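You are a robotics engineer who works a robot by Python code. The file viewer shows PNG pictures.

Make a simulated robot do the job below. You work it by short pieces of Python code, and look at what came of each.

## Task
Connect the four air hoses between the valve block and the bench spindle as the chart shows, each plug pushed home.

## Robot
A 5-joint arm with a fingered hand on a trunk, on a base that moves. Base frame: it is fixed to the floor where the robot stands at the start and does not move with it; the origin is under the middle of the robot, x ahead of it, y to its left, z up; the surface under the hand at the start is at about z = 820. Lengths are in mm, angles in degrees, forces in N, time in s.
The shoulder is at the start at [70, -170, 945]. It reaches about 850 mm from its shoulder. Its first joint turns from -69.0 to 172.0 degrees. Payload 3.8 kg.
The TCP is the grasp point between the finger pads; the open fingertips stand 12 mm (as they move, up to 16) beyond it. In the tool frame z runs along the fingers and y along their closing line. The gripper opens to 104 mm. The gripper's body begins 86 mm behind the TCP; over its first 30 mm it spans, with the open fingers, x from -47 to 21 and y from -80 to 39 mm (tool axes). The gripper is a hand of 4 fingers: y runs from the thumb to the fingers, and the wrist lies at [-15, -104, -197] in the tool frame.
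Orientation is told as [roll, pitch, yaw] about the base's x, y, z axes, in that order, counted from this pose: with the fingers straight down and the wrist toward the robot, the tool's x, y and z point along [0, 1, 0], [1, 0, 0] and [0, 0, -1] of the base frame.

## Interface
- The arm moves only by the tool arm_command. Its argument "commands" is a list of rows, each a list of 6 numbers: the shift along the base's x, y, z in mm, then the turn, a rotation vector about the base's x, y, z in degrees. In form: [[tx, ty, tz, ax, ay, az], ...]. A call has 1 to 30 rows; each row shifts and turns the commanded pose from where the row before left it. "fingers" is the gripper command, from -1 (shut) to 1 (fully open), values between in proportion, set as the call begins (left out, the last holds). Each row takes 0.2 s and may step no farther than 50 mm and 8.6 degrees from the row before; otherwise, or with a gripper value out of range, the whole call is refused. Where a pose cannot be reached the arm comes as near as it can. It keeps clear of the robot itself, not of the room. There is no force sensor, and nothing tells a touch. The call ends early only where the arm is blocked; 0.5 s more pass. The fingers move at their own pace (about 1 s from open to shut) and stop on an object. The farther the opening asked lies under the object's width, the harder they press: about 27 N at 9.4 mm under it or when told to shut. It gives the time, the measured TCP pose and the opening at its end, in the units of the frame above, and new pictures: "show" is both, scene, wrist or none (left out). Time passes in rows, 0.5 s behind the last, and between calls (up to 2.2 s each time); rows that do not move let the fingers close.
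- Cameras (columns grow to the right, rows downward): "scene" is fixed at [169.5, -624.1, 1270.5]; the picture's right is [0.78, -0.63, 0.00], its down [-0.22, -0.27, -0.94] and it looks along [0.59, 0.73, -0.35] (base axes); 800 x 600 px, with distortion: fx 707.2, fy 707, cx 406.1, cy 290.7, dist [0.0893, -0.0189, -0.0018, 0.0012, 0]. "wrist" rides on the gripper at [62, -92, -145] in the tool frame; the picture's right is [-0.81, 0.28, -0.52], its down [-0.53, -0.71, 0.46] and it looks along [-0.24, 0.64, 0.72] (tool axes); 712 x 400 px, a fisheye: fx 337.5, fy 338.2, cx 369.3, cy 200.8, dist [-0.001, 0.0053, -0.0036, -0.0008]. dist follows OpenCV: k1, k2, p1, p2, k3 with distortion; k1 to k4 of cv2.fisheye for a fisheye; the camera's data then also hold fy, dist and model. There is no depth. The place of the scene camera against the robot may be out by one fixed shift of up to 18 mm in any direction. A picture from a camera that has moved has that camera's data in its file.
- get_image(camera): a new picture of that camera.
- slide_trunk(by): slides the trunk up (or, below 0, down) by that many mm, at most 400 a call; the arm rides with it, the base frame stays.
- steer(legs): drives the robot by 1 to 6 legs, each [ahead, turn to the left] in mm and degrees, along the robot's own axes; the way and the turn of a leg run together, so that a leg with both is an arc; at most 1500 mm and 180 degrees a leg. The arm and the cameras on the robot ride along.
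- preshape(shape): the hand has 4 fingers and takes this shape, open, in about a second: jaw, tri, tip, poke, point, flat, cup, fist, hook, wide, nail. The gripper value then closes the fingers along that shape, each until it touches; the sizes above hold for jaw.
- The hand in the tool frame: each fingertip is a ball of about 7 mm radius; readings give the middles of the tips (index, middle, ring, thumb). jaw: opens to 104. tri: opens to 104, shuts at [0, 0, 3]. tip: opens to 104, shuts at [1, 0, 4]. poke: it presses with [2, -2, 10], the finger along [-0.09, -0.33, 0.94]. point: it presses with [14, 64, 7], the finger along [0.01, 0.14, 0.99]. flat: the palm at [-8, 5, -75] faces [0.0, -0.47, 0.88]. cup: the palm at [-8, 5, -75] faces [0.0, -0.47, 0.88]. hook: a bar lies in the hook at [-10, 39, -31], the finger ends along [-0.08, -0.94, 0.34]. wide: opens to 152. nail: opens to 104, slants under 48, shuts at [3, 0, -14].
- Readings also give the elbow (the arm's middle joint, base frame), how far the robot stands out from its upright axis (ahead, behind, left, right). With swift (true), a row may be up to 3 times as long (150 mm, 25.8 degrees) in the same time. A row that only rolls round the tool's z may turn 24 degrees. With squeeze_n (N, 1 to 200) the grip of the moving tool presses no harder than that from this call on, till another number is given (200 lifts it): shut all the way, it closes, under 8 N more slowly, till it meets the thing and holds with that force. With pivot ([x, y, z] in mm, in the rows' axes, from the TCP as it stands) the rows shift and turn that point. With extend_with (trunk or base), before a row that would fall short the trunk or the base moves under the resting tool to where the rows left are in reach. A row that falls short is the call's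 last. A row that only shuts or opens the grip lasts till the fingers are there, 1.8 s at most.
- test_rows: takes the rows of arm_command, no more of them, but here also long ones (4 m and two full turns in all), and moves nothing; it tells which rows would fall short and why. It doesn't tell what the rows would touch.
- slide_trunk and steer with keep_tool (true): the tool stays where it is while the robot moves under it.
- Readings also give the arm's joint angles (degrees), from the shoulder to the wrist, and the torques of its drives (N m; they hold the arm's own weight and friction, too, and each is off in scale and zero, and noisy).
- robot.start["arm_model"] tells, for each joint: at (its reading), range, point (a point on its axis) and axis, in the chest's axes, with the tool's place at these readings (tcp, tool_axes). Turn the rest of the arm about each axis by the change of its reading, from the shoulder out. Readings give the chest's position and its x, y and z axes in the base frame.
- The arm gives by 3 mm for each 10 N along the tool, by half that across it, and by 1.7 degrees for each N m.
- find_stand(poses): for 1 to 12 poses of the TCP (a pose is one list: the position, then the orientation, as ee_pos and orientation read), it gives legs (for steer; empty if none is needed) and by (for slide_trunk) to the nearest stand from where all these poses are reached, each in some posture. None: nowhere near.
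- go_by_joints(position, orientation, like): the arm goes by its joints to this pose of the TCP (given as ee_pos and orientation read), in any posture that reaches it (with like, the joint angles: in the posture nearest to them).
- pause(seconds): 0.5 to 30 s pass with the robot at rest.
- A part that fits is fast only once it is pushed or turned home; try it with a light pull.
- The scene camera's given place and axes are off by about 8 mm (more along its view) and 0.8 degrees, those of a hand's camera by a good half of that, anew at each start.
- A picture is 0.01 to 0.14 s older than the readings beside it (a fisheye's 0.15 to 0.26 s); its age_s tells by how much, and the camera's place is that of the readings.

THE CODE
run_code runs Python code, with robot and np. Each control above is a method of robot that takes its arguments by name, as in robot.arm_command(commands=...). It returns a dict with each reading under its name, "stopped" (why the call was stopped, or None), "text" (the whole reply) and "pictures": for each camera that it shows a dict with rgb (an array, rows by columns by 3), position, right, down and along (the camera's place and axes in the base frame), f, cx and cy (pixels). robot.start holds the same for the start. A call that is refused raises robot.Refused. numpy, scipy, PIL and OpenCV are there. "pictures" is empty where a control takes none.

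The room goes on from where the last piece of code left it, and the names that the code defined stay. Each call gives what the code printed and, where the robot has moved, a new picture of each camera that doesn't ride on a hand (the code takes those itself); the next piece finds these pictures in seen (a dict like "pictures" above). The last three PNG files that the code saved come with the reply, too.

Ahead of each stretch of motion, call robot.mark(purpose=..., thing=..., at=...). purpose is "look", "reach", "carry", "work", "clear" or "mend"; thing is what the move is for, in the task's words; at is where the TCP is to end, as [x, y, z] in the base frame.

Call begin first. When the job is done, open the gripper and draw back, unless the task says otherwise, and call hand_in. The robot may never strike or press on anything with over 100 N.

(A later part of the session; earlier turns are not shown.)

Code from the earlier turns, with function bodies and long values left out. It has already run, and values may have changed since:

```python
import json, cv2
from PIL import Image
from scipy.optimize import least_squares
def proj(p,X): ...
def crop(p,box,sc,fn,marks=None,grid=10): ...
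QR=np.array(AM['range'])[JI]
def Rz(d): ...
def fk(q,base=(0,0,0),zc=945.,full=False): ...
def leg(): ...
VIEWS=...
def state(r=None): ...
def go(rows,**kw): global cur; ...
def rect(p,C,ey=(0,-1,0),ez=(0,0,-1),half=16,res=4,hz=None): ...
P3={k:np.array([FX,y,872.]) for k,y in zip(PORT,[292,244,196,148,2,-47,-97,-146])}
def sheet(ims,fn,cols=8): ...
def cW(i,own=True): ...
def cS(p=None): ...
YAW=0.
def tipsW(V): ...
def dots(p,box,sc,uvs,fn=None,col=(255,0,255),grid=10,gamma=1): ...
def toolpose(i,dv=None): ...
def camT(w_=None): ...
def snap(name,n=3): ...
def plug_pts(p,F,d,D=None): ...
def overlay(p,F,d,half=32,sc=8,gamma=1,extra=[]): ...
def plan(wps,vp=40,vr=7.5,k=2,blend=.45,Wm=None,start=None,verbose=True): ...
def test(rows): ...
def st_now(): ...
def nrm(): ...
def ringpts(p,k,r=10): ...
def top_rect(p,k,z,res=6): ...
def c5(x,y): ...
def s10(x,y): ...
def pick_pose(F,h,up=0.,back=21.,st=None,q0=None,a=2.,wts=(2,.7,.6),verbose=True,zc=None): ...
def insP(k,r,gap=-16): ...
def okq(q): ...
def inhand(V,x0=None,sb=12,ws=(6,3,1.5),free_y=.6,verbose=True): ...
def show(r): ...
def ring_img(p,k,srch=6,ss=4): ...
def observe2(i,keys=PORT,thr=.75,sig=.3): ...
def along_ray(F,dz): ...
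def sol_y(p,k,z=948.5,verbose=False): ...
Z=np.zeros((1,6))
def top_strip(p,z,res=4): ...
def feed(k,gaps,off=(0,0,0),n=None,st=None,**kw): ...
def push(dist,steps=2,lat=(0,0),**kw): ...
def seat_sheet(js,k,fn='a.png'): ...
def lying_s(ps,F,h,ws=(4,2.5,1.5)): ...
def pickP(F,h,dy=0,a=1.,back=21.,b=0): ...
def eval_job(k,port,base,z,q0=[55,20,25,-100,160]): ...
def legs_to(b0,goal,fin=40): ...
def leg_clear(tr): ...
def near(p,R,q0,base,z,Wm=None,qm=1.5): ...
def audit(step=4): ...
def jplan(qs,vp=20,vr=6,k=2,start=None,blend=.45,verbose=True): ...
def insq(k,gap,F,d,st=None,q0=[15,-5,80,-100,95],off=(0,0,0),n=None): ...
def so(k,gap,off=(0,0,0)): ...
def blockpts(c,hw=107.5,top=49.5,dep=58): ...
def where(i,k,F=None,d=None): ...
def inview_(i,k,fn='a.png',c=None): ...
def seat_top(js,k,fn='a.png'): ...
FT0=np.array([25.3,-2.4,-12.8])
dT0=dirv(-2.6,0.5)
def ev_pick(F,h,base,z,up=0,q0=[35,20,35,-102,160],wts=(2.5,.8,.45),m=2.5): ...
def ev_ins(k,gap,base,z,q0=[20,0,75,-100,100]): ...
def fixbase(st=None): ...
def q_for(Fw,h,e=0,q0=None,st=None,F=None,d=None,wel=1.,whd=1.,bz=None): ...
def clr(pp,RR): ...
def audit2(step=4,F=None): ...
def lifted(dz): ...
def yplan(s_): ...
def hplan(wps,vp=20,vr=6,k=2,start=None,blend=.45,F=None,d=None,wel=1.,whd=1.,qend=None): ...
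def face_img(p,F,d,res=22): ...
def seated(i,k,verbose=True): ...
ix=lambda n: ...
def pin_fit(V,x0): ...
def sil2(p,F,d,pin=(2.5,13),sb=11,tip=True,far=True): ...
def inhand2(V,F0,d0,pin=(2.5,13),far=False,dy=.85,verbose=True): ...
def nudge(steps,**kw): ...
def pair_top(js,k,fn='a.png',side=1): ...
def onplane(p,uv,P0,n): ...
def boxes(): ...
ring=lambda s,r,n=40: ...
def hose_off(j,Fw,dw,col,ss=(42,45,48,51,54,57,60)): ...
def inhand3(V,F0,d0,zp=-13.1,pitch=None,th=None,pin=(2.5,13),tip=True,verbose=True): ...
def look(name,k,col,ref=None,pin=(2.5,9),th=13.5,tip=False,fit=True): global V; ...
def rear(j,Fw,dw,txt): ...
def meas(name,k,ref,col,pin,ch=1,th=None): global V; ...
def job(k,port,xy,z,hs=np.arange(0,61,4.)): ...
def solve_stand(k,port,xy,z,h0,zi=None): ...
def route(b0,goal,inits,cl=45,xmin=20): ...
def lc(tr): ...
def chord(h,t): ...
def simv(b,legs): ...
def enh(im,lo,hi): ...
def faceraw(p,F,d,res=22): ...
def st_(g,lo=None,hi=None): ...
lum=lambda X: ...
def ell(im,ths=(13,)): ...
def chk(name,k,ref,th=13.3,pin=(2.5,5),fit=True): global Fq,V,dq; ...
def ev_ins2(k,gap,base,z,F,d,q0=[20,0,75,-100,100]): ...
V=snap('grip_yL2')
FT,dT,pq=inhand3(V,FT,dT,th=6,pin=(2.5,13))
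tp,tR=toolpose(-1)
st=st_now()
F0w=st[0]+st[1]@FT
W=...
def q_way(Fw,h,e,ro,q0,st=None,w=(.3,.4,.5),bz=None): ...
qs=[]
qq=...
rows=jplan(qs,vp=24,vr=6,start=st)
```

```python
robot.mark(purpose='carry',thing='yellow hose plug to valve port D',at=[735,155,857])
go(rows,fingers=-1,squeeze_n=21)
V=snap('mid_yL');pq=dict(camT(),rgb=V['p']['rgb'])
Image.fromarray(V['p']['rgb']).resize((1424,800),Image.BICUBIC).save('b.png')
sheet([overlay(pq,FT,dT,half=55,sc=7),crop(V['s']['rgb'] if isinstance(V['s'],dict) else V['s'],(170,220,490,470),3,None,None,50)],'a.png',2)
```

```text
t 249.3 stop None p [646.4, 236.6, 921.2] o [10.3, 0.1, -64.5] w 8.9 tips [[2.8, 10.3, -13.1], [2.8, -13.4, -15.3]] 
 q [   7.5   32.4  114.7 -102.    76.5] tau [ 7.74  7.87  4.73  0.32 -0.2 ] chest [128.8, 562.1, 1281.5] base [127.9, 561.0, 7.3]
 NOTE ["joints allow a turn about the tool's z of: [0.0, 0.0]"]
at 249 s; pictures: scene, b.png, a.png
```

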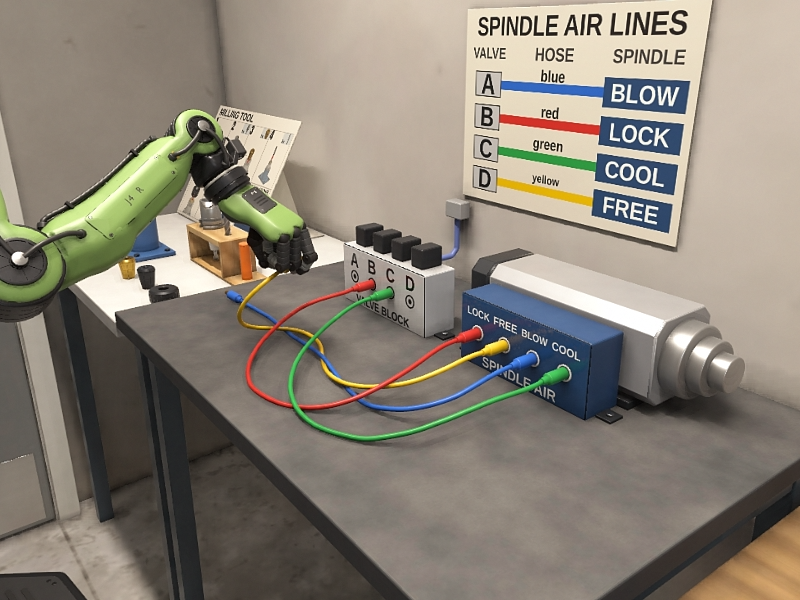

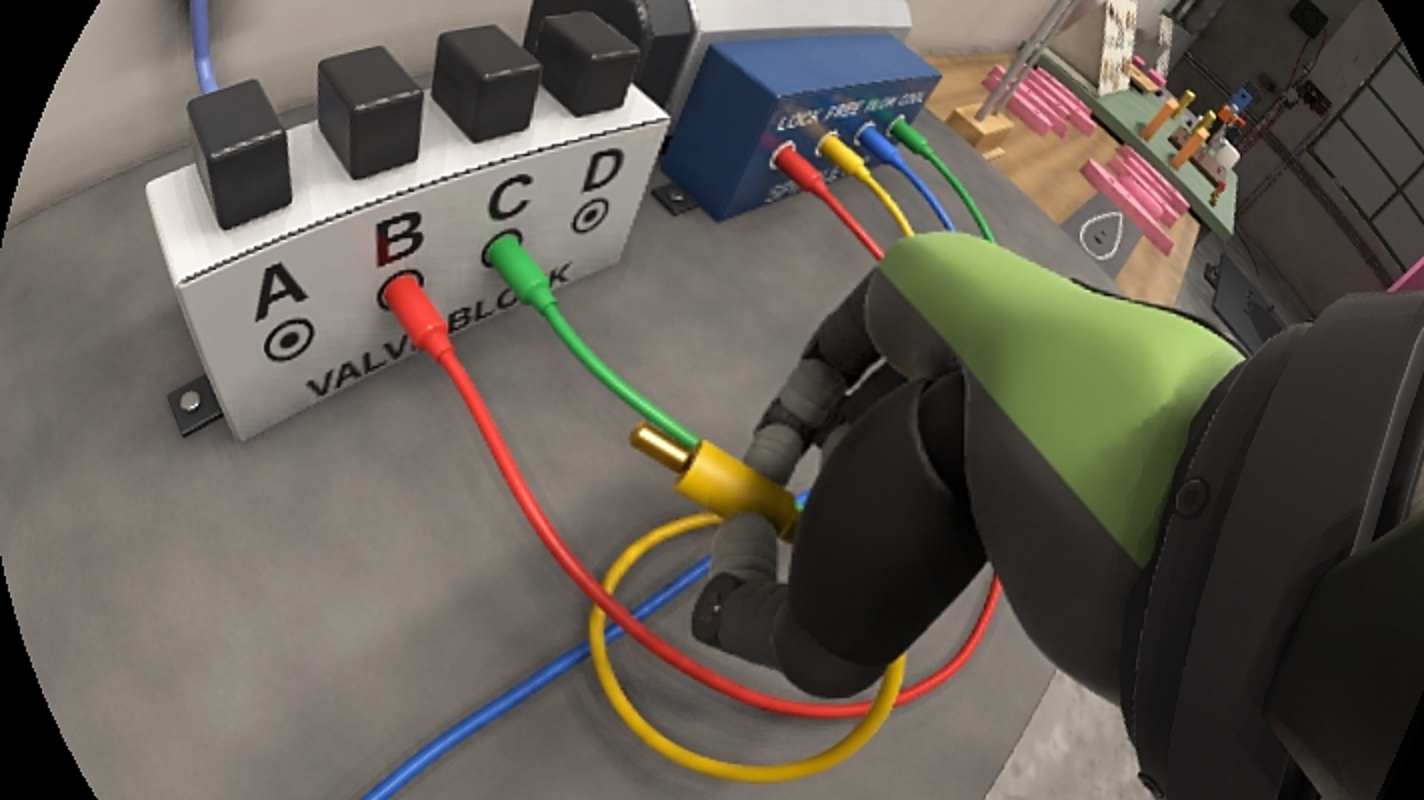

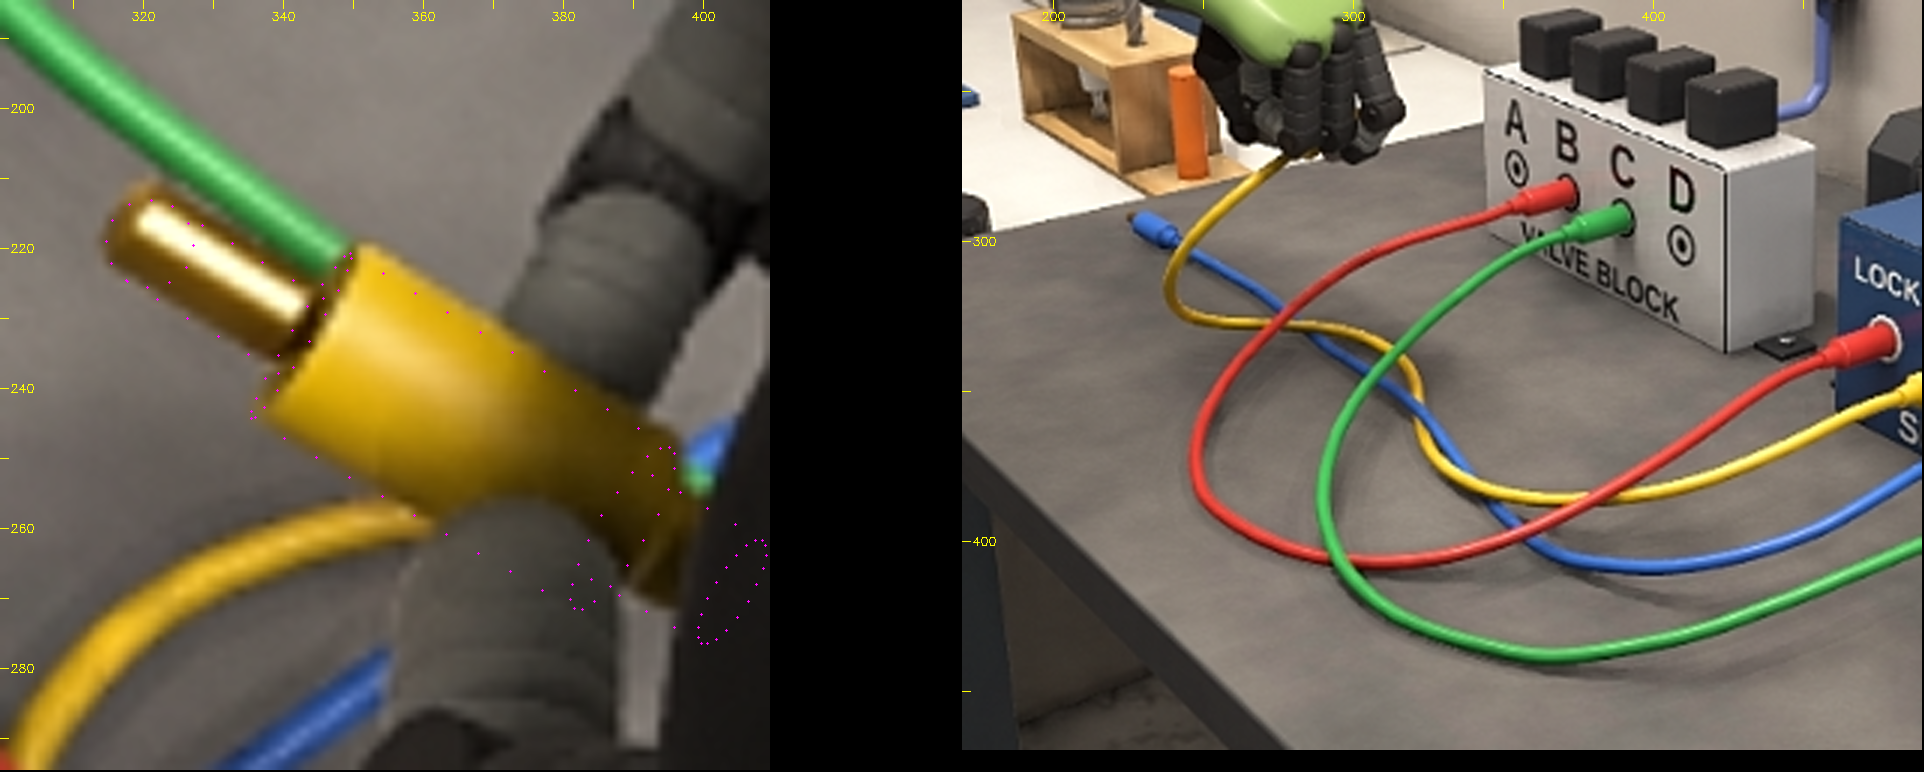

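```python
FT,dT,pq=inhand3(V,FT,dT,th=7,pin=(2.5,13));st=st_now()
qe=insq('D',26,FT,dT,q0=[32,30,66,-91,82])
rows=hplan([(np.array([722,178,925.]),3,2),(np.array([750,152,893.]),-1,1),(so('D',26),YAW,0)],start=st,wel=.3,whd=.4,qend=qe,vp=17);audit2(5);test(rows)
assert plan.last['err'].max()<2
go(np.vstack([rows,Z]))
V=snap('D26');print('as held:',end=' ');where(-1,'D');pq=dict(camT(),rgb=V['p']['rgb'])
sheet([dots(cW(-1),(210,150,450,370),4,[plug_pts(pq,FT,dT),ringpts(cW(-1),'D',4),plug_pts(cW(-1),P3['C'],nrm())],gamma=.7,grid=50),crop(V['s']['rgb'],(220,240,460,460),4,None,None,50)],'a.png',2)
Image.fromarray(V['p']['rgb']).resize((1424,800),Image.BICUBIC).save('b.png')
```

```text
mid_yL [ 23.68   1.83 -11.3    3.32   5.09   0.02   0.41] th 7.0 pinch [  3.5    0.66 -13.1 ]
insq D 26 [ 31.95  29.58  65.04 -90.98  82.62] err 0.0
rows 11 max err [0. 0. 0.] end [0. 0. 0.] jump 2.4
[647. 237. 921.] pin [681. 251. 939.] head 22 el 5 roll 0 [   8.   32.  115. -102.   76.] low 926 (132, 'valve', 2)
[668. 213. 917.] pin [705. 222. 934.] head 14 el 4 roll 2 [  14.   32.  105. -104.   79.] low 921 (114, 'valve', 2)
[690. 189. 912.] pin [728. 192. 929.] head 6 el 3 roll 5 [  20.   32.   95. -104.   82.] low 915 (97, 'valve', 2)
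[712. 168. 897.] pin [750. 167. 913.] head 1 el 2 roll 7 [  25.   32.   83. -100.   83.] low 897 (78, 'valve', 2)
[717. 164. 891.] pin [755. 163. 907.] head 0 el 1 roll 8 [ 27.  31.  80. -99.  83.] low 891 (73, 'valve', 2)
[723. 159. 884.] pin [761. 157. 900.] head -0 el 1 roll 8 [ 28.  31.  76. -97.  83.] low 884 (68, 'valve', 2)
[732. 155. 869.] pin [771. 152. 884.] head -1 el 1 roll 10 [ 30.  30.  70. -94.  83.] low 868 (56, 'valve', 7)
[735. 155. 864.] pin [773. 152. 879.] head -1 el 0 roll 10 [ 31.  30.  68. -93.  83.] low 862 (53, 'valve', 7)
[737. 155. 859.] pin [775. 152. 874.] head -1 el 0 roll 11 [ 32.  30.  66. -92.  83.] low 857 (50, 'valve', 7)
[738. 155. 856.] pin [777. 152. 871.] head -1 el -0 roll 11 [ 32.  30.  65. -91.  83.] low 854 (48, 'valve', 7)
every row is in reach
fingertips at the last pose, as now bent (base frame): [[739.0, 142.0, 869.0], [724.0, 145.0, 914.0], [706.0, 145.0, 919.0], [738.0, 164.0, 875.0]]
t 252.4 stop None p [737.0, 155.1, 856.1] o [5.6, 10.9, -87.4] w 8.8 tips [[2.9, 10.9, -14.1], [2.8, -13.4, -15.3]] 
 q [ 31.9  29.6  65.1 -90.9  82.1] tau [12.5   8.97  5.64 -0.02 -0.18] chest [129.0, 562.1, 1281.6] base [127.9, 561.0, 7.3]
 NOTE ["joints allow a turn about the tool's z of: [0.0, 0.0]"]
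as held: face rel. port [-42.56  -0.06   0.16] pin [-26.56   0.09   0.12] head 0.5 el -0.2
at 255 s; pictures: scene, a.png, b.png
```

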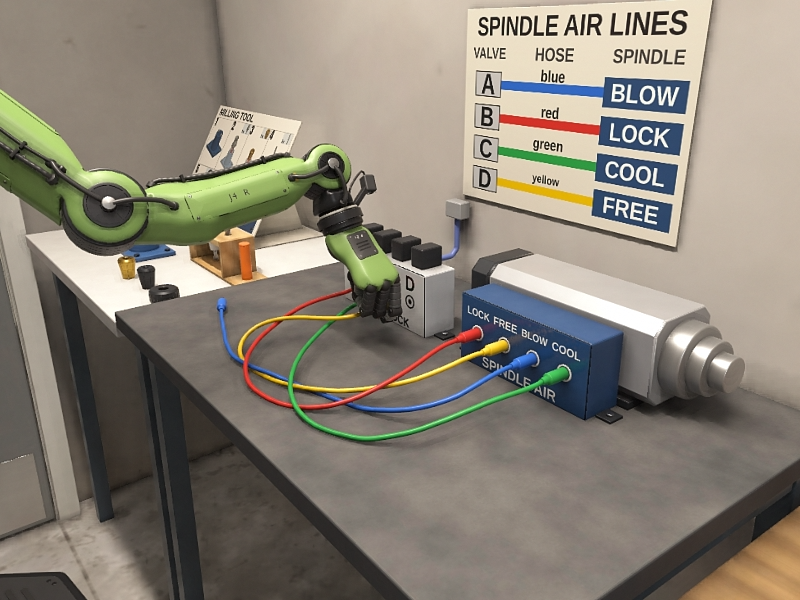

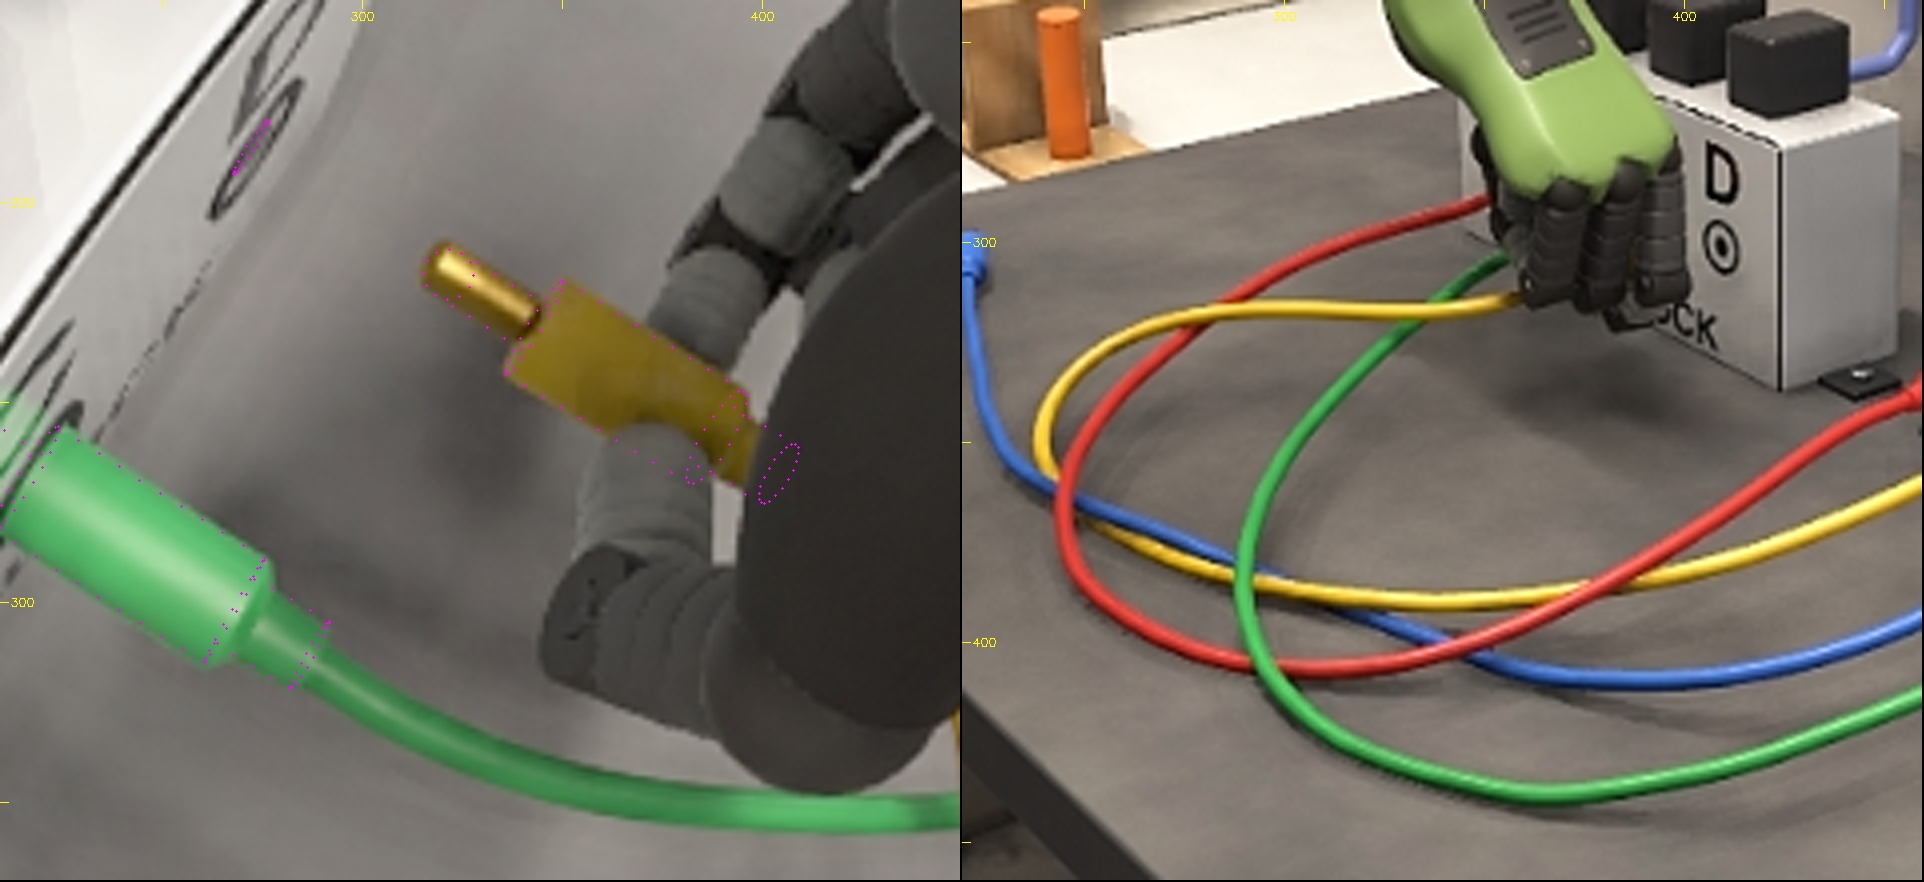

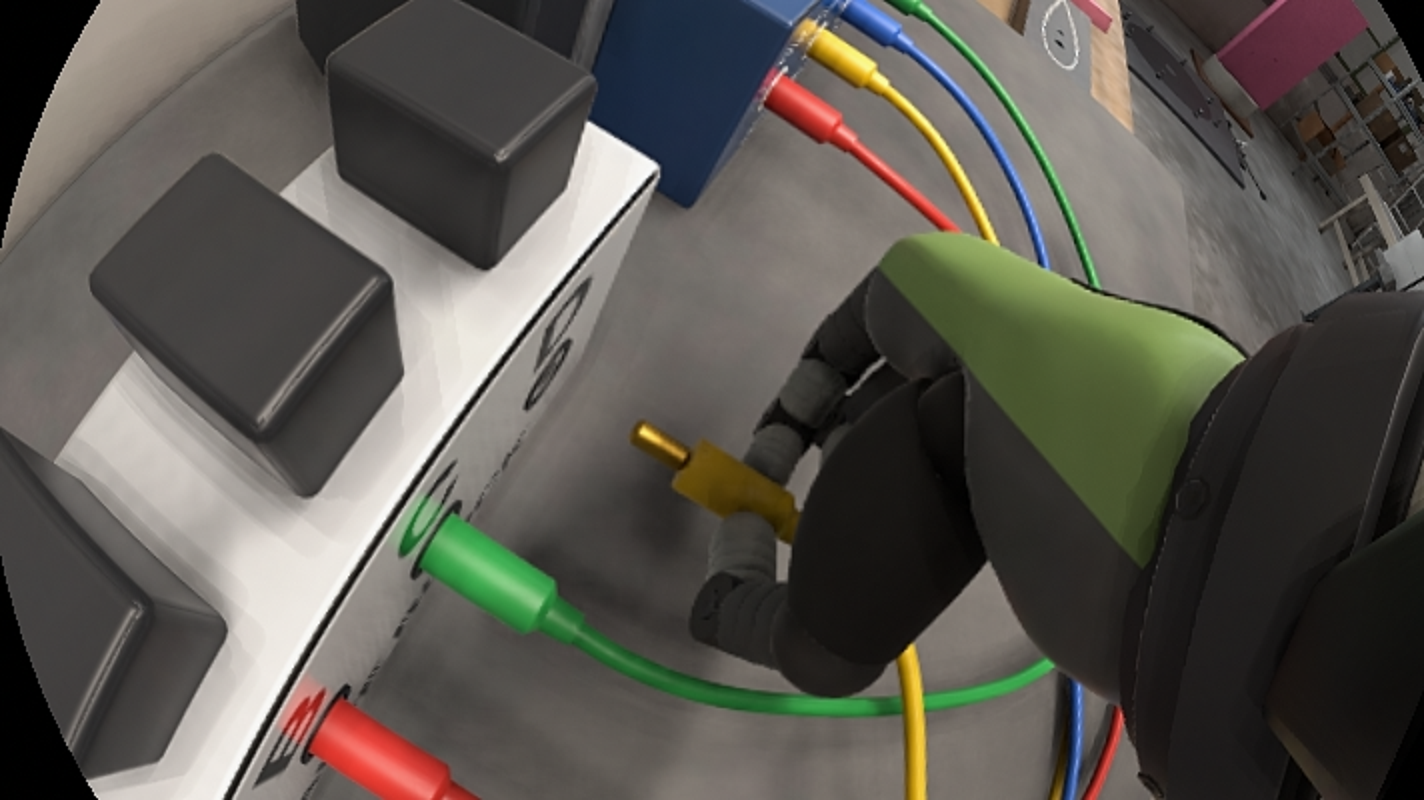

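```python
rf=seated(-1,'C',False);print('ref C',rf,'ref B',seated(-1,'B',False))
ims=[]
for n_ in ('grip_yL2','mid_yL','D26'):
    Vn=VIEWS[ix(n_)];Fq,dq,pq=inhand3(Vn,FT,dT,th=7,pin=(2.5,13))
    A_=faceraw(dict(pq,rgb=pq['rgb'].astype(np.float32)),Fq,dq,36);g=A_@[.299,.587,.114];bl=A_[...,2]/(A_.sum(2)+10)
    ims+=[ell(st_(g),(7,)),ell(st_(bl),(7,))]
sheet(ims[0::2]+ims[1::2],'a.png',3)
for th in (4,7,10):
    Fq,dq,pq=inhand3(V,FT,dT,th=th,pin=(2.5,13));where(-1,'D',Fq,dq)
r_=rect(cW(-1),P3['D'],ey=-Rz(YAW)[:,1],ez=(0,0,-1),half=16,res=12);r_=r_.copy();cv2.circle(r_,(192,192),int(9.5*12),(255,0,255),1);cv2.drawMarker(r_,(192,192),(255,0,255))
tp,tR=toolpose(-1);Fq,dq,pq=inhand3(V,FT,dT,th=7,pin=(2.5,13));Fw,dw=tp+tR@Fq,tR@dq;ps=cS(V['s']);u=proj(ps,Fw-20*dw).round()
sheet([r_,dots(ps,(u[0]-38,u[1]-22,u[0]+40,u[1]+20),14,[plug_pts(ps,Fw,dw),proj(ps,[Fw-s_*dw for s_ in range(38,90,3)]),ringpts(ps,'D')],gamma=.7)],'b.png',1)
```

```text
ref C [-0.03 -0.16 -0.34] ref B [-0.04 -0.25  0.26]
grip_yL2 [ 23.64   1.91 -10.75   1.04   6.65  -0.     0.93] th 7.0 pinch [  3.5    1.55 -13.1 ]
mid_yL [ 23.68   1.83 -11.3    3.32   5.1    0.02   0.41] th 7.0 pinch [  3.5    0.66 -13.1 ]
D26 [ 23.79   2.09 -11.4    3.7    4.77   0.02   0.19] th 7.0 pinch [  3.5    0.78 -13.1 ]
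D26 [ 23.64   2.69 -10.55   5.45   7.18   0.02   0.24] th 4.0 pinch [  3.5    0.77 -13.1 ]
face rel. port [-42.48  -0.76  -0.73] pin [-26.5   -1.08  -1.46] head -1.1 el -2.6
D26 [ 23.79   2.09 -11.4    3.7    4.77   0.02   0.19] th 7.0 pinch [  3.5    0.78 -13.1 ]
face rel. port [-42.44  -0.33   0.23] pin [-26.44  -0.3    0.25] head 0.1 el 0.1
D26 [ 24.05   1.48 -12.25   1.89   2.37   0.01   0.16] th 10.0 pinch [  3.5    0.81 -13.1 ]
face rel. port [-42.3    0.12   1.19] pin [-26.32   0.51   1.97] head 1.4 el 2.8
D26 [ 23.79   2.09 -11.4    3.7    4.77   0.02   0.19] th 7.0 pinch [  3.5    0.78 -13.1 ]
at 255 s; pictures: a.png, b.png
```

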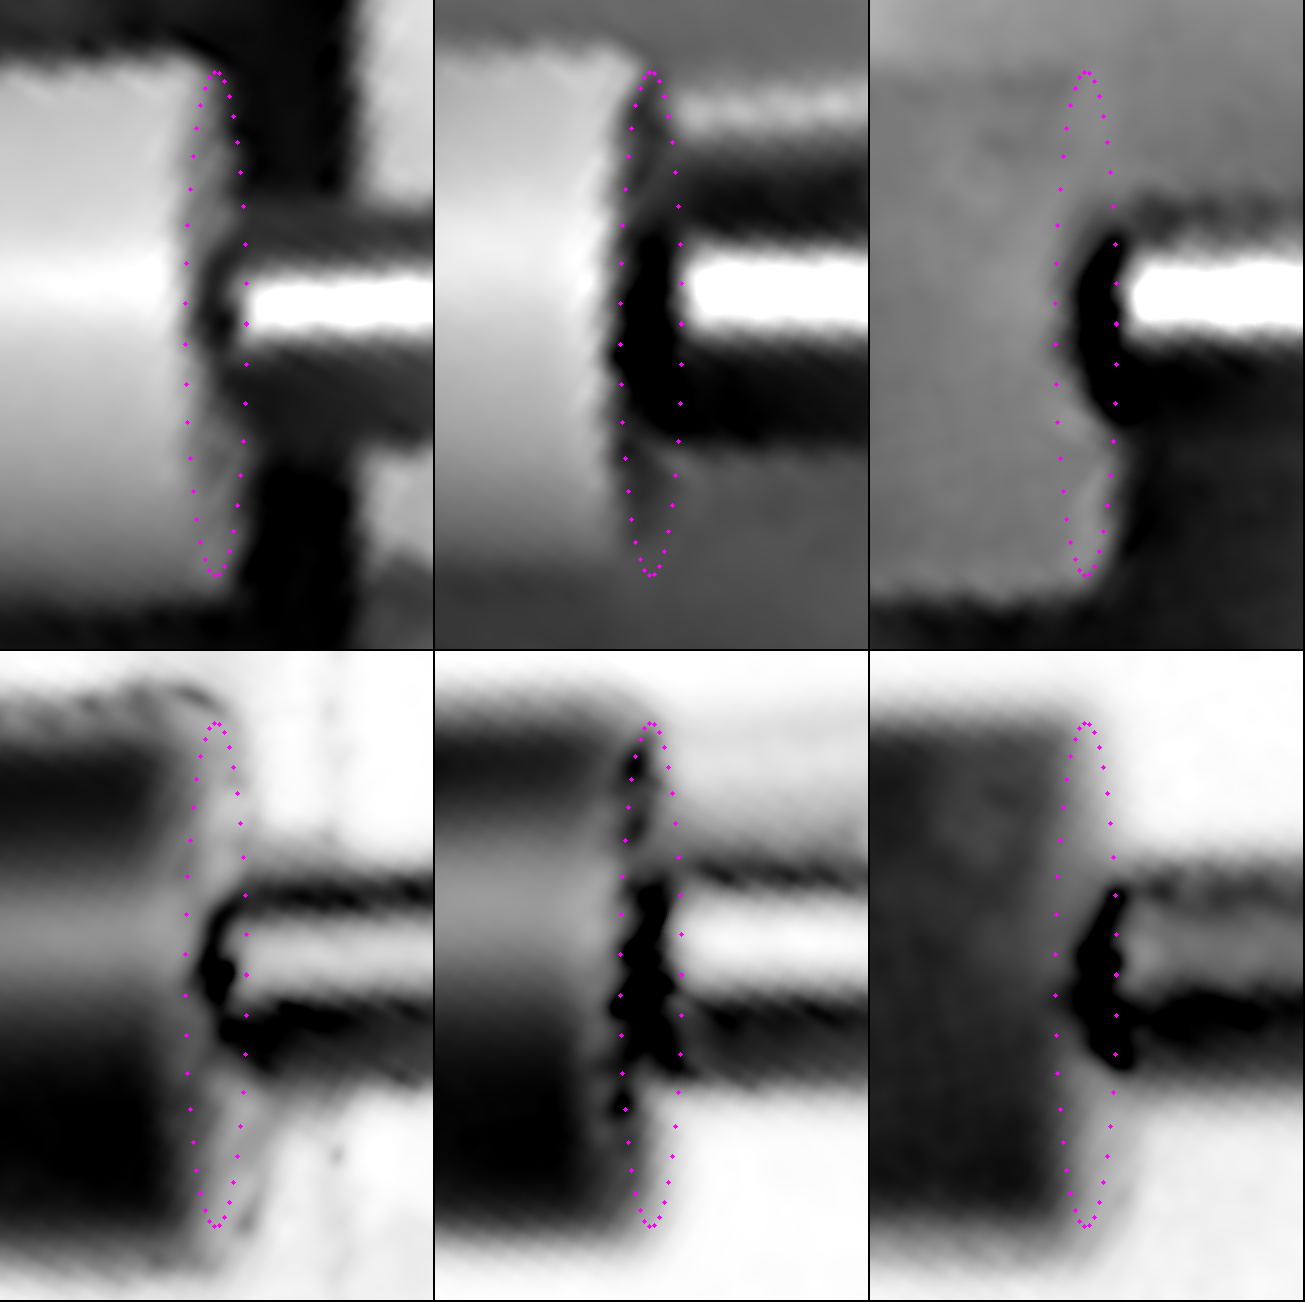

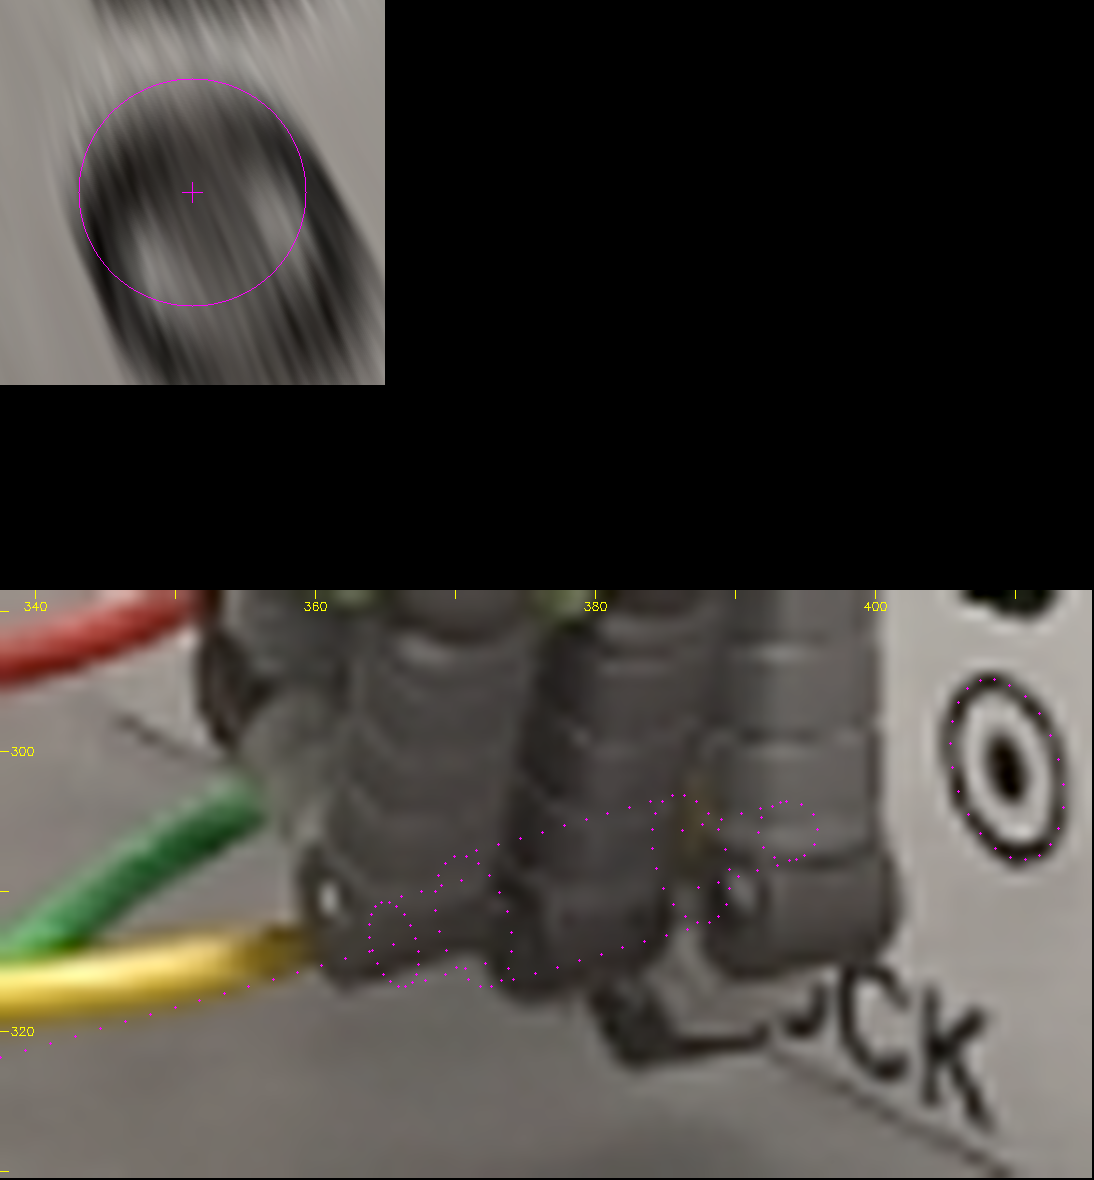

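```python
for j,v in enumerate(VIEWS):
    r=v['r']
    if r['width']<12 and r['shape']=='nail':
        T=np.array(r['fingertips']);m=(T[0]+T[3])/2;tp,tR=toolpose(j)
        k=min(['B','C','D','LOCK','FREE','BLOW','COOL'],key=lambda k:np.linalg.norm(P3[k]-tp));a_=tR.T@(P3[k]-tp);n_=tR.T@nrm();pin_=a_+n_*(3.5-a_[0])/n_[0]
        s=''
        try:
            Fq,dq,pq=inhand3(v,FT0,dT0,th=12,pin=(2.5,5),verbose=False,tip=False);s='fit pinch y %.2f'%(Fq+dq*(3.5-Fq[0])/dq[0])[1]
        except Exception as e: pass
        print(j,v['name'],'w',r['width'],'mid',m.round(1),s,(k,a_[0].round(1),'axis at pinch',pin_[1:].round(1)) if np.linalg.norm(a_)<70 else '')
```

```text
23 shut_rL2 w 9.9 mid [  3.6  -1.5 -14.4] fit pinch y 0.15 
24 lift_rL2 w 9.5 mid [  3.6  -1.5 -14.4] fit pinch y -1.41 
25 so_B2 w 7.8 mid [  2.   -2.2 -13.7] fit pinch y -2.07 
26 near_B2 w 7.8 mid [  1.7  -2.1 -13.6] fit pinch y -2.01 ('B', np.float64(43.5), 'axis at pinch', array([ -1.9, -11.1]))
27 in_B2 w 7.5 mid [  1.7  -2.1 -13.6] fit pinch y -1.29 ('B', np.float64(31.3), 'axis at pinch', array([ -3.6, -12.4]))
28 home_B w 7.5 mid [  2.3  -1.4 -14.4] fit pinch y -1.09 ('B', np.float64(23.7), 'axis at pinch', array([ -2.4, -12.7]))
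29 home2_B w 6.5 mid [  1.6  -1.2 -14.4] fit pinch y -1.69 ('B', np.float64(19.8), 'axis at pinch', array([ -1.3, -12. ]))
30 home3_B w 6.4 mid [  1.6  -1.2 -14.4] fit pinch y -4.42 ('B', np.float64(19.6), 'axis at pinch', array([ -1.5, -12.2]))
31 pull_B w 7.0 mid [  1.8  -1.6 -14.4] fit pinch y 0.32 ('B', np.float64(20.7), 'axis at pinch', array([ -1.2, -12.3]))
32 pull2_B w 7.1 mid [  1.8  -1.6 -14.4] fit pinch y 1.11 ('B', np.float64(22.3), 'axis at pinch', array([ -1.2, -11.9]))
37 shut_rR w 9.3 mid [  3.4  -1.5 -13.8] fit pinch y 1.28 
38 so_LOCK w 7.9 mid [  3.5  -2.1 -13.3] fit pinch y -1.13 ('LOCK', np.float64(62.5), 'axis at pinch', array([  0.2, -13.5]))
39 near_LOCK w 7.9 mid [  3.5  -2.1 -13.3] fit pinch y -1.21 ('LOCK', np.float64(44.9), 'axis at pinch', array([ -1.3, -13.3]))
40 in_LOCK w 8.1 mid [  2.2  -2.2 -14.1] fit pinch y -0.70 ('LOCK', np.float64(34.9), 'axis at pinch', array([ -2.5, -13.2]))
41 home_LOCK w 6.9 mid [  2.2  -1.3 -13.9] fit pinch y 4.92 ('LOCK', np.float64(22.2), 'axis at pinch', array([ -1.2, -14. ]))
42 home2_LOCK w 6.8 mid [  2.4  -1.3 -13.9] fit pinch y 3.02 ('LOCK', np.float64(22.2), 'axis at pinch', array([ -1.9, -13.5]))
43 pull_LOCK w 7.1 mid [  7.8  -2.6 -14.2] fit pinch y 2.10 ('LOCK', np.float64(26.5), 'axis at pinch', array([ -2.9, -14.2]))
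44 pull2_LOCK w 6.8 mid [  8.6  -2.6 -14. ] fit pinch y 0.22 ('LOCK', np.float64(27.9), 'axis at pinch', array([ -2.5, -14. ]))
49 shut_yR w 10.1 mid [  3.8  -1.4 -14.4] fit pinch y 1.45 
50 lift_yR w 7.8 mid [  3.8  -1.8 -14. ] fit pinch y -0.65 
51 so_FREE w 7.5 mid [  3.8  -1.8 -14. ] fit pinch y -1.38 ('FREE', np.float64(63.1), 'axis at pinch', array([ -2.3, -12.5]))
52 near_FREE w 7.5 mid [  3.8  -1.8 -14. ] fit pinch y -1.50 ('FREE', np.float64(44.8), 'axis at pinch', array([ -0.2, -13. ]))
53 in_FREE w 7.5 mid [  1.9  -1.5 -14.2] fit pinch y -1.20 ('FREE', np.float64(38.0), 'axis at pinch', array([ -3.5, -15.5]))
54 back_FREE w 7.4 mid [  3.6  -2.  -14. ] fit pinch y -1.79 ('FREE', np.float64(42.2), 'axis at pinch', array([ -1.8, -13.3]))
55 in2_FREE w 7.4 mid [  3.   -1.8 -14.2] fit pinch y -1.74 ('FREE', np.float64(38.9), 'axis at pinch', array([ -1.4, -13.4]))
56 in3_FREE w 7.5 mid [  2.4  -1.5 -14. ] fit pinch y -0.70 ('FREE', np.float64(32.8), 'axis at pinch', array([ -0.7, -12.4]))
57 home_FREE w 7.5 mid [  2.4  -1.6 -15.2] fit pinch y 1.87 ('FREE', np.float64(23.9), 'axis at pinch', array([ -0.9, -13.9]))
58 home2_FREE w 7.2 mid [  2.5  -1.6 -14. ] fit pinch y -2.77 ('FREE', np.float64(22.8), 'axis at pinch', array([ -0.6, -13.7]))
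59 pull_FREE w 7.3 mid [  6.2  -2.1 -13.5] fit pinch y 4.47 ('FREE', np.float64(28.6), 'axis at pinch', array([  0. , -12.7]))
63 shut_bR w 11.1 mid [  2.7  -2.1 -14.8] fit pinch y 0.68 
64 lift_bR w 8.6 mid [  4.   -2.4 -14.9] fit pinch y 0.00 
65 so_BLOW w 8.5 mid [  5.1  -1.6 -14.8] fit pinch y -1.04 ('BLOW', np.float64(66.6), 'axis at pinch', array([ -2.1, -13.4]))
66 near_BLOW w 8.5 mid [  5.1  -1.6 -14.8] fit pinch y -0.84 ('BLOW', np.float64(48.5), 'axis at pinch', array([ -2.7, -13.2]))
67 in_BLOW w 8.5 mid [  5.1  -1.6 -14.8] fit pinch y 5.66 ('BLOW', np.float64(38.9), 'axis at pinch', array([ -0.7, -13.1]))
68 home_BLOW w 7.8 mid [  2.1  -1.  -14.2] fit pinch y -0.66 ('BLOW', np.float64(23.5), 'axis at pinch', array([ -1.7, -14.2]))
69 home2_BLOW w 7.4 mid [  2.6  -1.3 -14.8] fit pinch y 3.58 ('BLOW', np.float64(23.3), 'axis at pinch', array([ -1.5, -14.3]))
70 pull_BLOW w 7.4 mid [  6.4  -0.5 -13.6] fit pinch y -3.83 ('BLOW', np.float64(27.2), 'axis at pinch', array([ -0.8, -13.7]))
74 shut_gR w 10.1 mid [  3.8  -1.1 -15. ] fit pinch y 1.11 
75 so_COOL w 8.0 mid [  3.1  -1.9 -15.1] fit pinch y 4.93 ('COOL', np.float64(67.8), 'axis at pinch', array([ -0.6, -12.8]))
76 near_COOL w 7.9 mid [  3.1  -1.9 -15.1] fit pinch y 4.86 ('COOL', np.float64(45.4), 'axis at pinch', array([ -1. , -14.5]))
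77 in_COOL w 8.0 mid [  3.2  -1.9 -14.2] fit pinch y 4.82 ('COOL', np.float64(40.0), 'axis at pinch', array([ -2. , -16.1]))
78 back_COOL w 7.8 mid [  3.2  -1.3 -14.4] fit pinch y 3.63 ('COOL', np.float64(43.1), 'axis at pinch', array([ -0.7, -16.4]))
79 near2_COOL w 7.7 mid [  2.8  -1.3 -14.7] fit pinch y 6.96 ('COOL', np.float64(40.1), 'axis at pinch', array([  0.4, -18.1]))
80 in2_COOL w 8.1 mid [  1.9  -1.8 -14.5] fit pinch y 4.93 ('COOL', np.float64(38.8), 'axis at pinch', array([ -1.4, -18.6]))
81 back2_COOL w 7.8 mid [  3.   -1.5 -14.1] fit pinch y 5.71 ('COOL', np.float64(43.8), 'axis at pinch', array([ -1.5, -19.1]))
82 in3_COOL w 7.8 mid [  3.   -1.5 -14.1] fit pinch y 2.00 ('COOL', np.float64(36.7), 'axis at pinch', array([ -2.9, -21. ]))
83 in4_COOL w 7.4 mid [  2.6  -1.6 -14.4] fit pinch y 5.17 ('COOL', np.float64(31.5), 'axis at pinch', array([ -2.5, -15.4]))
84 home_COOL w 7.3 mid [  0.6  -1.6 -13.7] fit pinch y -4.92 ('COOL', np.float64(26.2), 'axis at pinch', array([ -3.8, -16.4]))
85 home2_COOL w 6.7 mid [  1.3  -0.5 -13.8] fit pinch y -5.00 ('COOL', np.float64(21.7), 'axis at pinch', array([  0.4, -13.9]))
86 home3_COOL w 6.6 mid [  0.5  -0.5 -14.2] fit pinch y -3.63 ('COOL', np.float64(20.6), 'axis at pinch', array([ -0.6, -13.2]))
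87 pull_COOL w 6.6 mid [  4.3   0.  -14.4] fit pinch y -3.65 ('COOL', np.float64(25.8), 'axis at pinch', array([  0.6, -13. ]))
92 grip_gL w 9.8 mid [  3.8  -1.8 -13.8] fit pinch y 0.05 
93 C26 w 7.6 mid [  3.   -1.5 -14.9] fit pinch y -1.22 ('C', np.float64(67.0), 'axis at pinch', array([ -0.5, -13.4]))
94 C26b w 7.6 mid [  3.   -1.5 -14.9] fit pinch y -1.32 ('C', np.float64(67.0), 'axis at pinch', array([ -0.5, -13.4]))
95 C5 w 7.5 mid [  3.2  -1.6 -14.2] fit pinch y -1.50 ('C', np.float64(47.9), 'axis at pinch', array([  0. , -14.2]))
96 Cin1 w 7.5 mid [  3.2  -1.6 -14.2] fit pinch y -1.74 ('C', np.float64(38.0), 'axis at pinch', array([ -2.5, -13.6]))
97 Cin2 w 7.3 mid [  2.6  -2.1 -14.6] fit pinch y -2.27 ('C', np.float64(28.4), 'axis at pinch', array([ -2.5, -11.9]))
98 Cin3 w 7.4 mid [  2.8  -1.5 -15.2] fit pinch y -3.78 ('C', np.float64(24.0), 'axis at pinch', array([ -1.6, -12.9]))
99 Cin4 w 7.3 mid [  1.2  -1.  -14.4] fit pinch y 2.11 ('C', np.float64(22.7), 'axis at pinch', array([ -1.6, -13.3]))
100 Cpull w 7.1 mid [  8.2  -2.6 -14.6] fit pinch y -0.15 ('C', np.float64(29.6), 'axis at pinch', array([ -2.5, -12.6]))
103 grip_yL w 10.3 mid [  3.4  -1.6 -14.3] fit pinch y -2.88 
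104 grip_yL2 w 10.7 mid [  3.2  -0.3 -14.8] fit pinch y 1.72 
105 mid_yL w 8.9 mid [  2.8  -1.5 -14.2] fit pinch y 1.58 
106 D26 w 8.8 mid [  2.8  -1.2 -14.7] fit pinch y 0.81 ('D', np.float64(66.0), 'axis at pinch', array([  0.5, -12.8]))
at 255 s; pictures: none, as the robot has not moved
```

```python
FT,dT,pq=inhand3(V,FT,dT,zp=-15.3,th=7.5,pin=(2.5,13));where(-1,'D')
feed('D',[19,12,5],off=(0,-.2,-.4))
V=snap('D5');print('as held',end=' ');where(-1,'D');rf=seated(-1,'C',False);print('ref C',rf,'B',seated(-1,'B',False))
Fq,dq,pq=inhand3(V,FT,dT,zp=-15.3,th=7.5,pin=(2.5,12));where(-1,'D',Fq,dq)
tp,tR=toolpose(-1);Fw,dw=tp+tR@Fq,tR@dq;ps=cS(V['s']);u=proj(ps,Fw-15*dw).round()
sheet([dots(cW(-1),(250,185,410,335),5,[plug_pts(pq,Fq,dq),ringpts(cW(-1),'D',4),ringpts(cW(-1),'D'),plug_pts(cW(-1),P3['C'],nrm())],gamma=.6,grid=50),dots(ps,(u[0]-36,u[1]-22,u[0]+30,u[1]+22),16,[plug_pts(ps,Fw,dw),proj(ps,[Fw-s_*dw for s_ in range(38,90,3)]),ringpts(ps,'D')],gamma=.6)],'a.png',1)
```

```text
D26 [ 24.26   0.44 -13.68   3.4    4.45   0.     0.03] th 7.5 pinch [  3.5  -0.8 -15.3]
face rel. port [-42.27   0.87   2.81] pin [-26.27   0.96   2.95] head 0.3 el 0.5
first row [ 7.15 -0.83 -2.99  1.02  0.45 -0.32]
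t 258.1 stop None p [758.1, 153.9, 854.4] o [5.1, 13.4, -88.1] w 8.9 tips [[2.9, 10.9, -14.1], [2.8, -13.4, -15.3]] 
 q [ 38.3  28.7  54.5 -87.   80.3] tau [12.8   7.88  5.78  0.07 -0.11] chest [129.4, 562.2, 1281.5] base [127.9, 561.0, 7.3]
 NOTE ["joints allow a turn about the tool's z of: [0.0, 0.0]"]
as held face rel. port [-20.76  -0.25   0.2 ] pin [-4.76 -0.34  0.16] head -0.3 el -0.1
ref C [ 1.24  0.19 -0.46] B [1.28 0.03 0.2 ]
D5 [ 24.15   0.45 -14.19   5.43   3.07  -0.01   0.24] th 7.5 pinch [  3.5   -1.51 -15.3 ]
face rel. port [-20.91  -0.39   0.67] pin [-4.93 -1.12  0.87] head -2.6 el 0.7
at 260 s; pictures: scene, a.png
```

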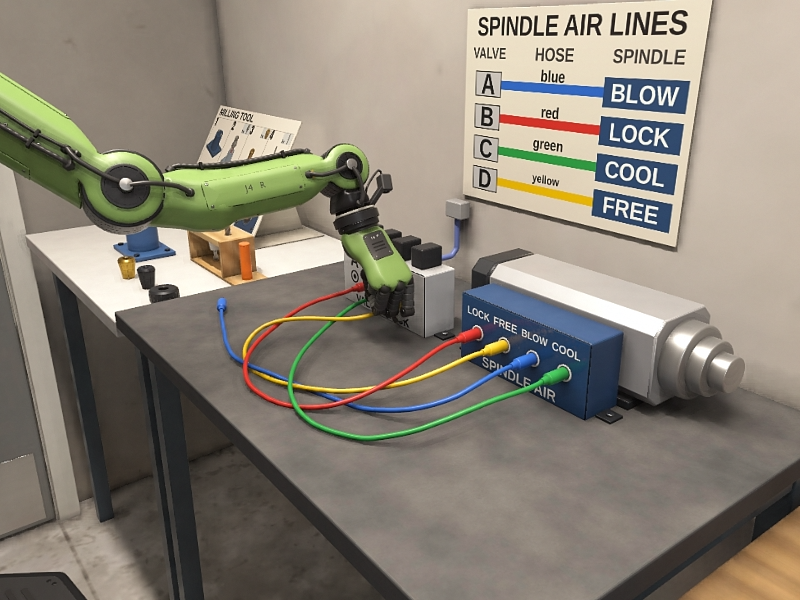

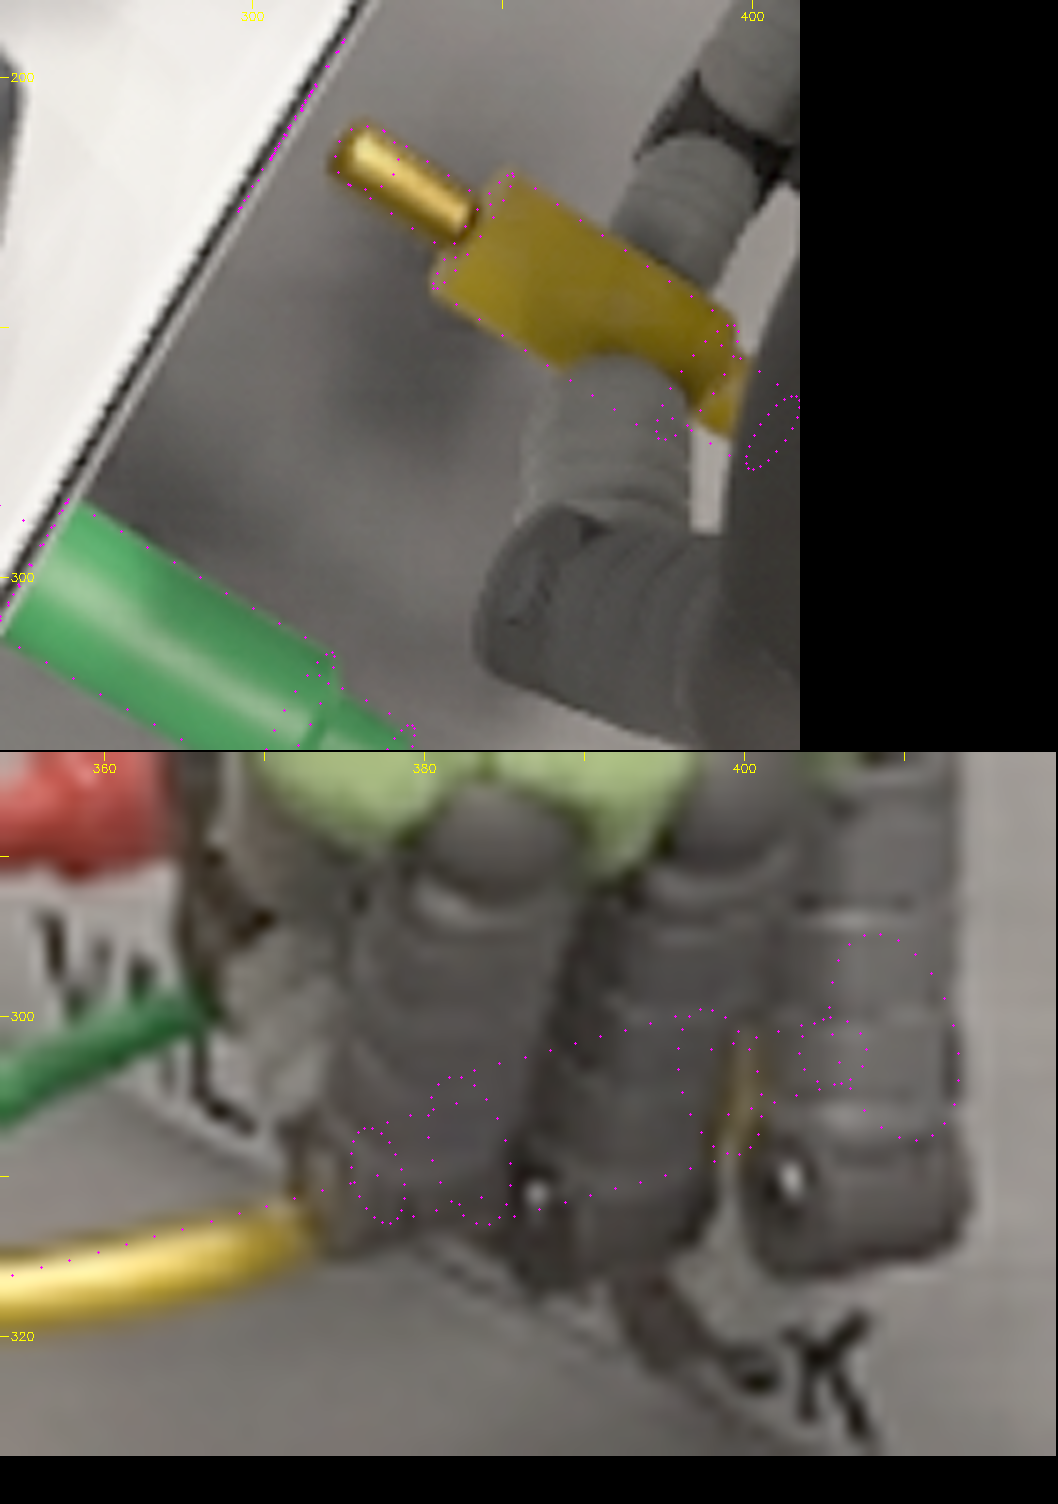

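```python
ims=[];im2=[];im3=[]
for n_ in ('D26','D5'):
    j=ix(n_);Vn=VIEWS[j];pq=dict(camT(),rgb=Vn['p']['rgb']);tp,tR=toolpose(j);Fw,dw=tp+tR@FT,tR@dT
    print(n_,'hose',hose_off(j,Fw,dw,'y',ss=(45,48,51,54,57,60,65,70,80))[0].round(1),'tp-ee',(tp-Vn['r']['ee_pos']).round(2))
    A_=faceraw(dict(pq,rgb=pq['rgb'].astype(np.float32)),FT,dT,36);g=A_@[.299,.587,.114];bl=A_[...,2]/(A_.sum(2)+10)
    ims+=[ell(st_(g),(7.5,)),ell(st_(bl),(7.5,))]
    im2.append(overlay(pq,FT,dT,half=52,sc=9,gamma=.6))
    ps=cS(Vn['s']);v=Fw-ps['position'];v/=np.linalg.norm(v);ex_=np.cross(v,[0,0,1.]);ex_/=np.linalg.norm(ex_);ez_=np.cross(v,ex_);C=Fw-28*dw
    im=rect(ps,C,ey=ex_,ez=ez_,half=45,hz=25,res=10);im=(255*(im/255.)**.55).astype(np.uint8).copy();f=lambda X:(int((45+(X-C)@ex_)*10),int((25+(X-C)@ez_)*10));a_=np.cross(dw,v);a_/=np.linalg.norm(a_)
    for s_,r_ in [(s_,4.5) for s_ in np.arange(28,38.1,1)]+[(s_,3) for s_ in np.arange(38,70,2)]+[(s_,7) for s_ in np.arange(0,28.1,1)]+[(s_,3) for s_ in np.arange(-16,0,1)]:
        for sg in (1,-1): cv2.circle(im,f(Fw-s_*dw+sg*r_*a_),1,(255,0,255),-1)
    im3.append(im)
sheet(ims,'a.png',4);sheet(im2,'b.png',2);sheet(im3,'c.png',1)
```

```text
D26 hose [ nan -0.1 -0.1  0.   0.1  0.8  0.9  1.8  4. ] tp-ee [ 0.45 -0.21  0.47]
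D5 hose [-2.9 -2.4 -3.2 -3.1 -3.1 -2.9 -2.6 -2.1 -0.9] tp-ee [ 0.71  0.34 -0.1 ]
at 260 s; pictures: a.png, b.png, c.png
```

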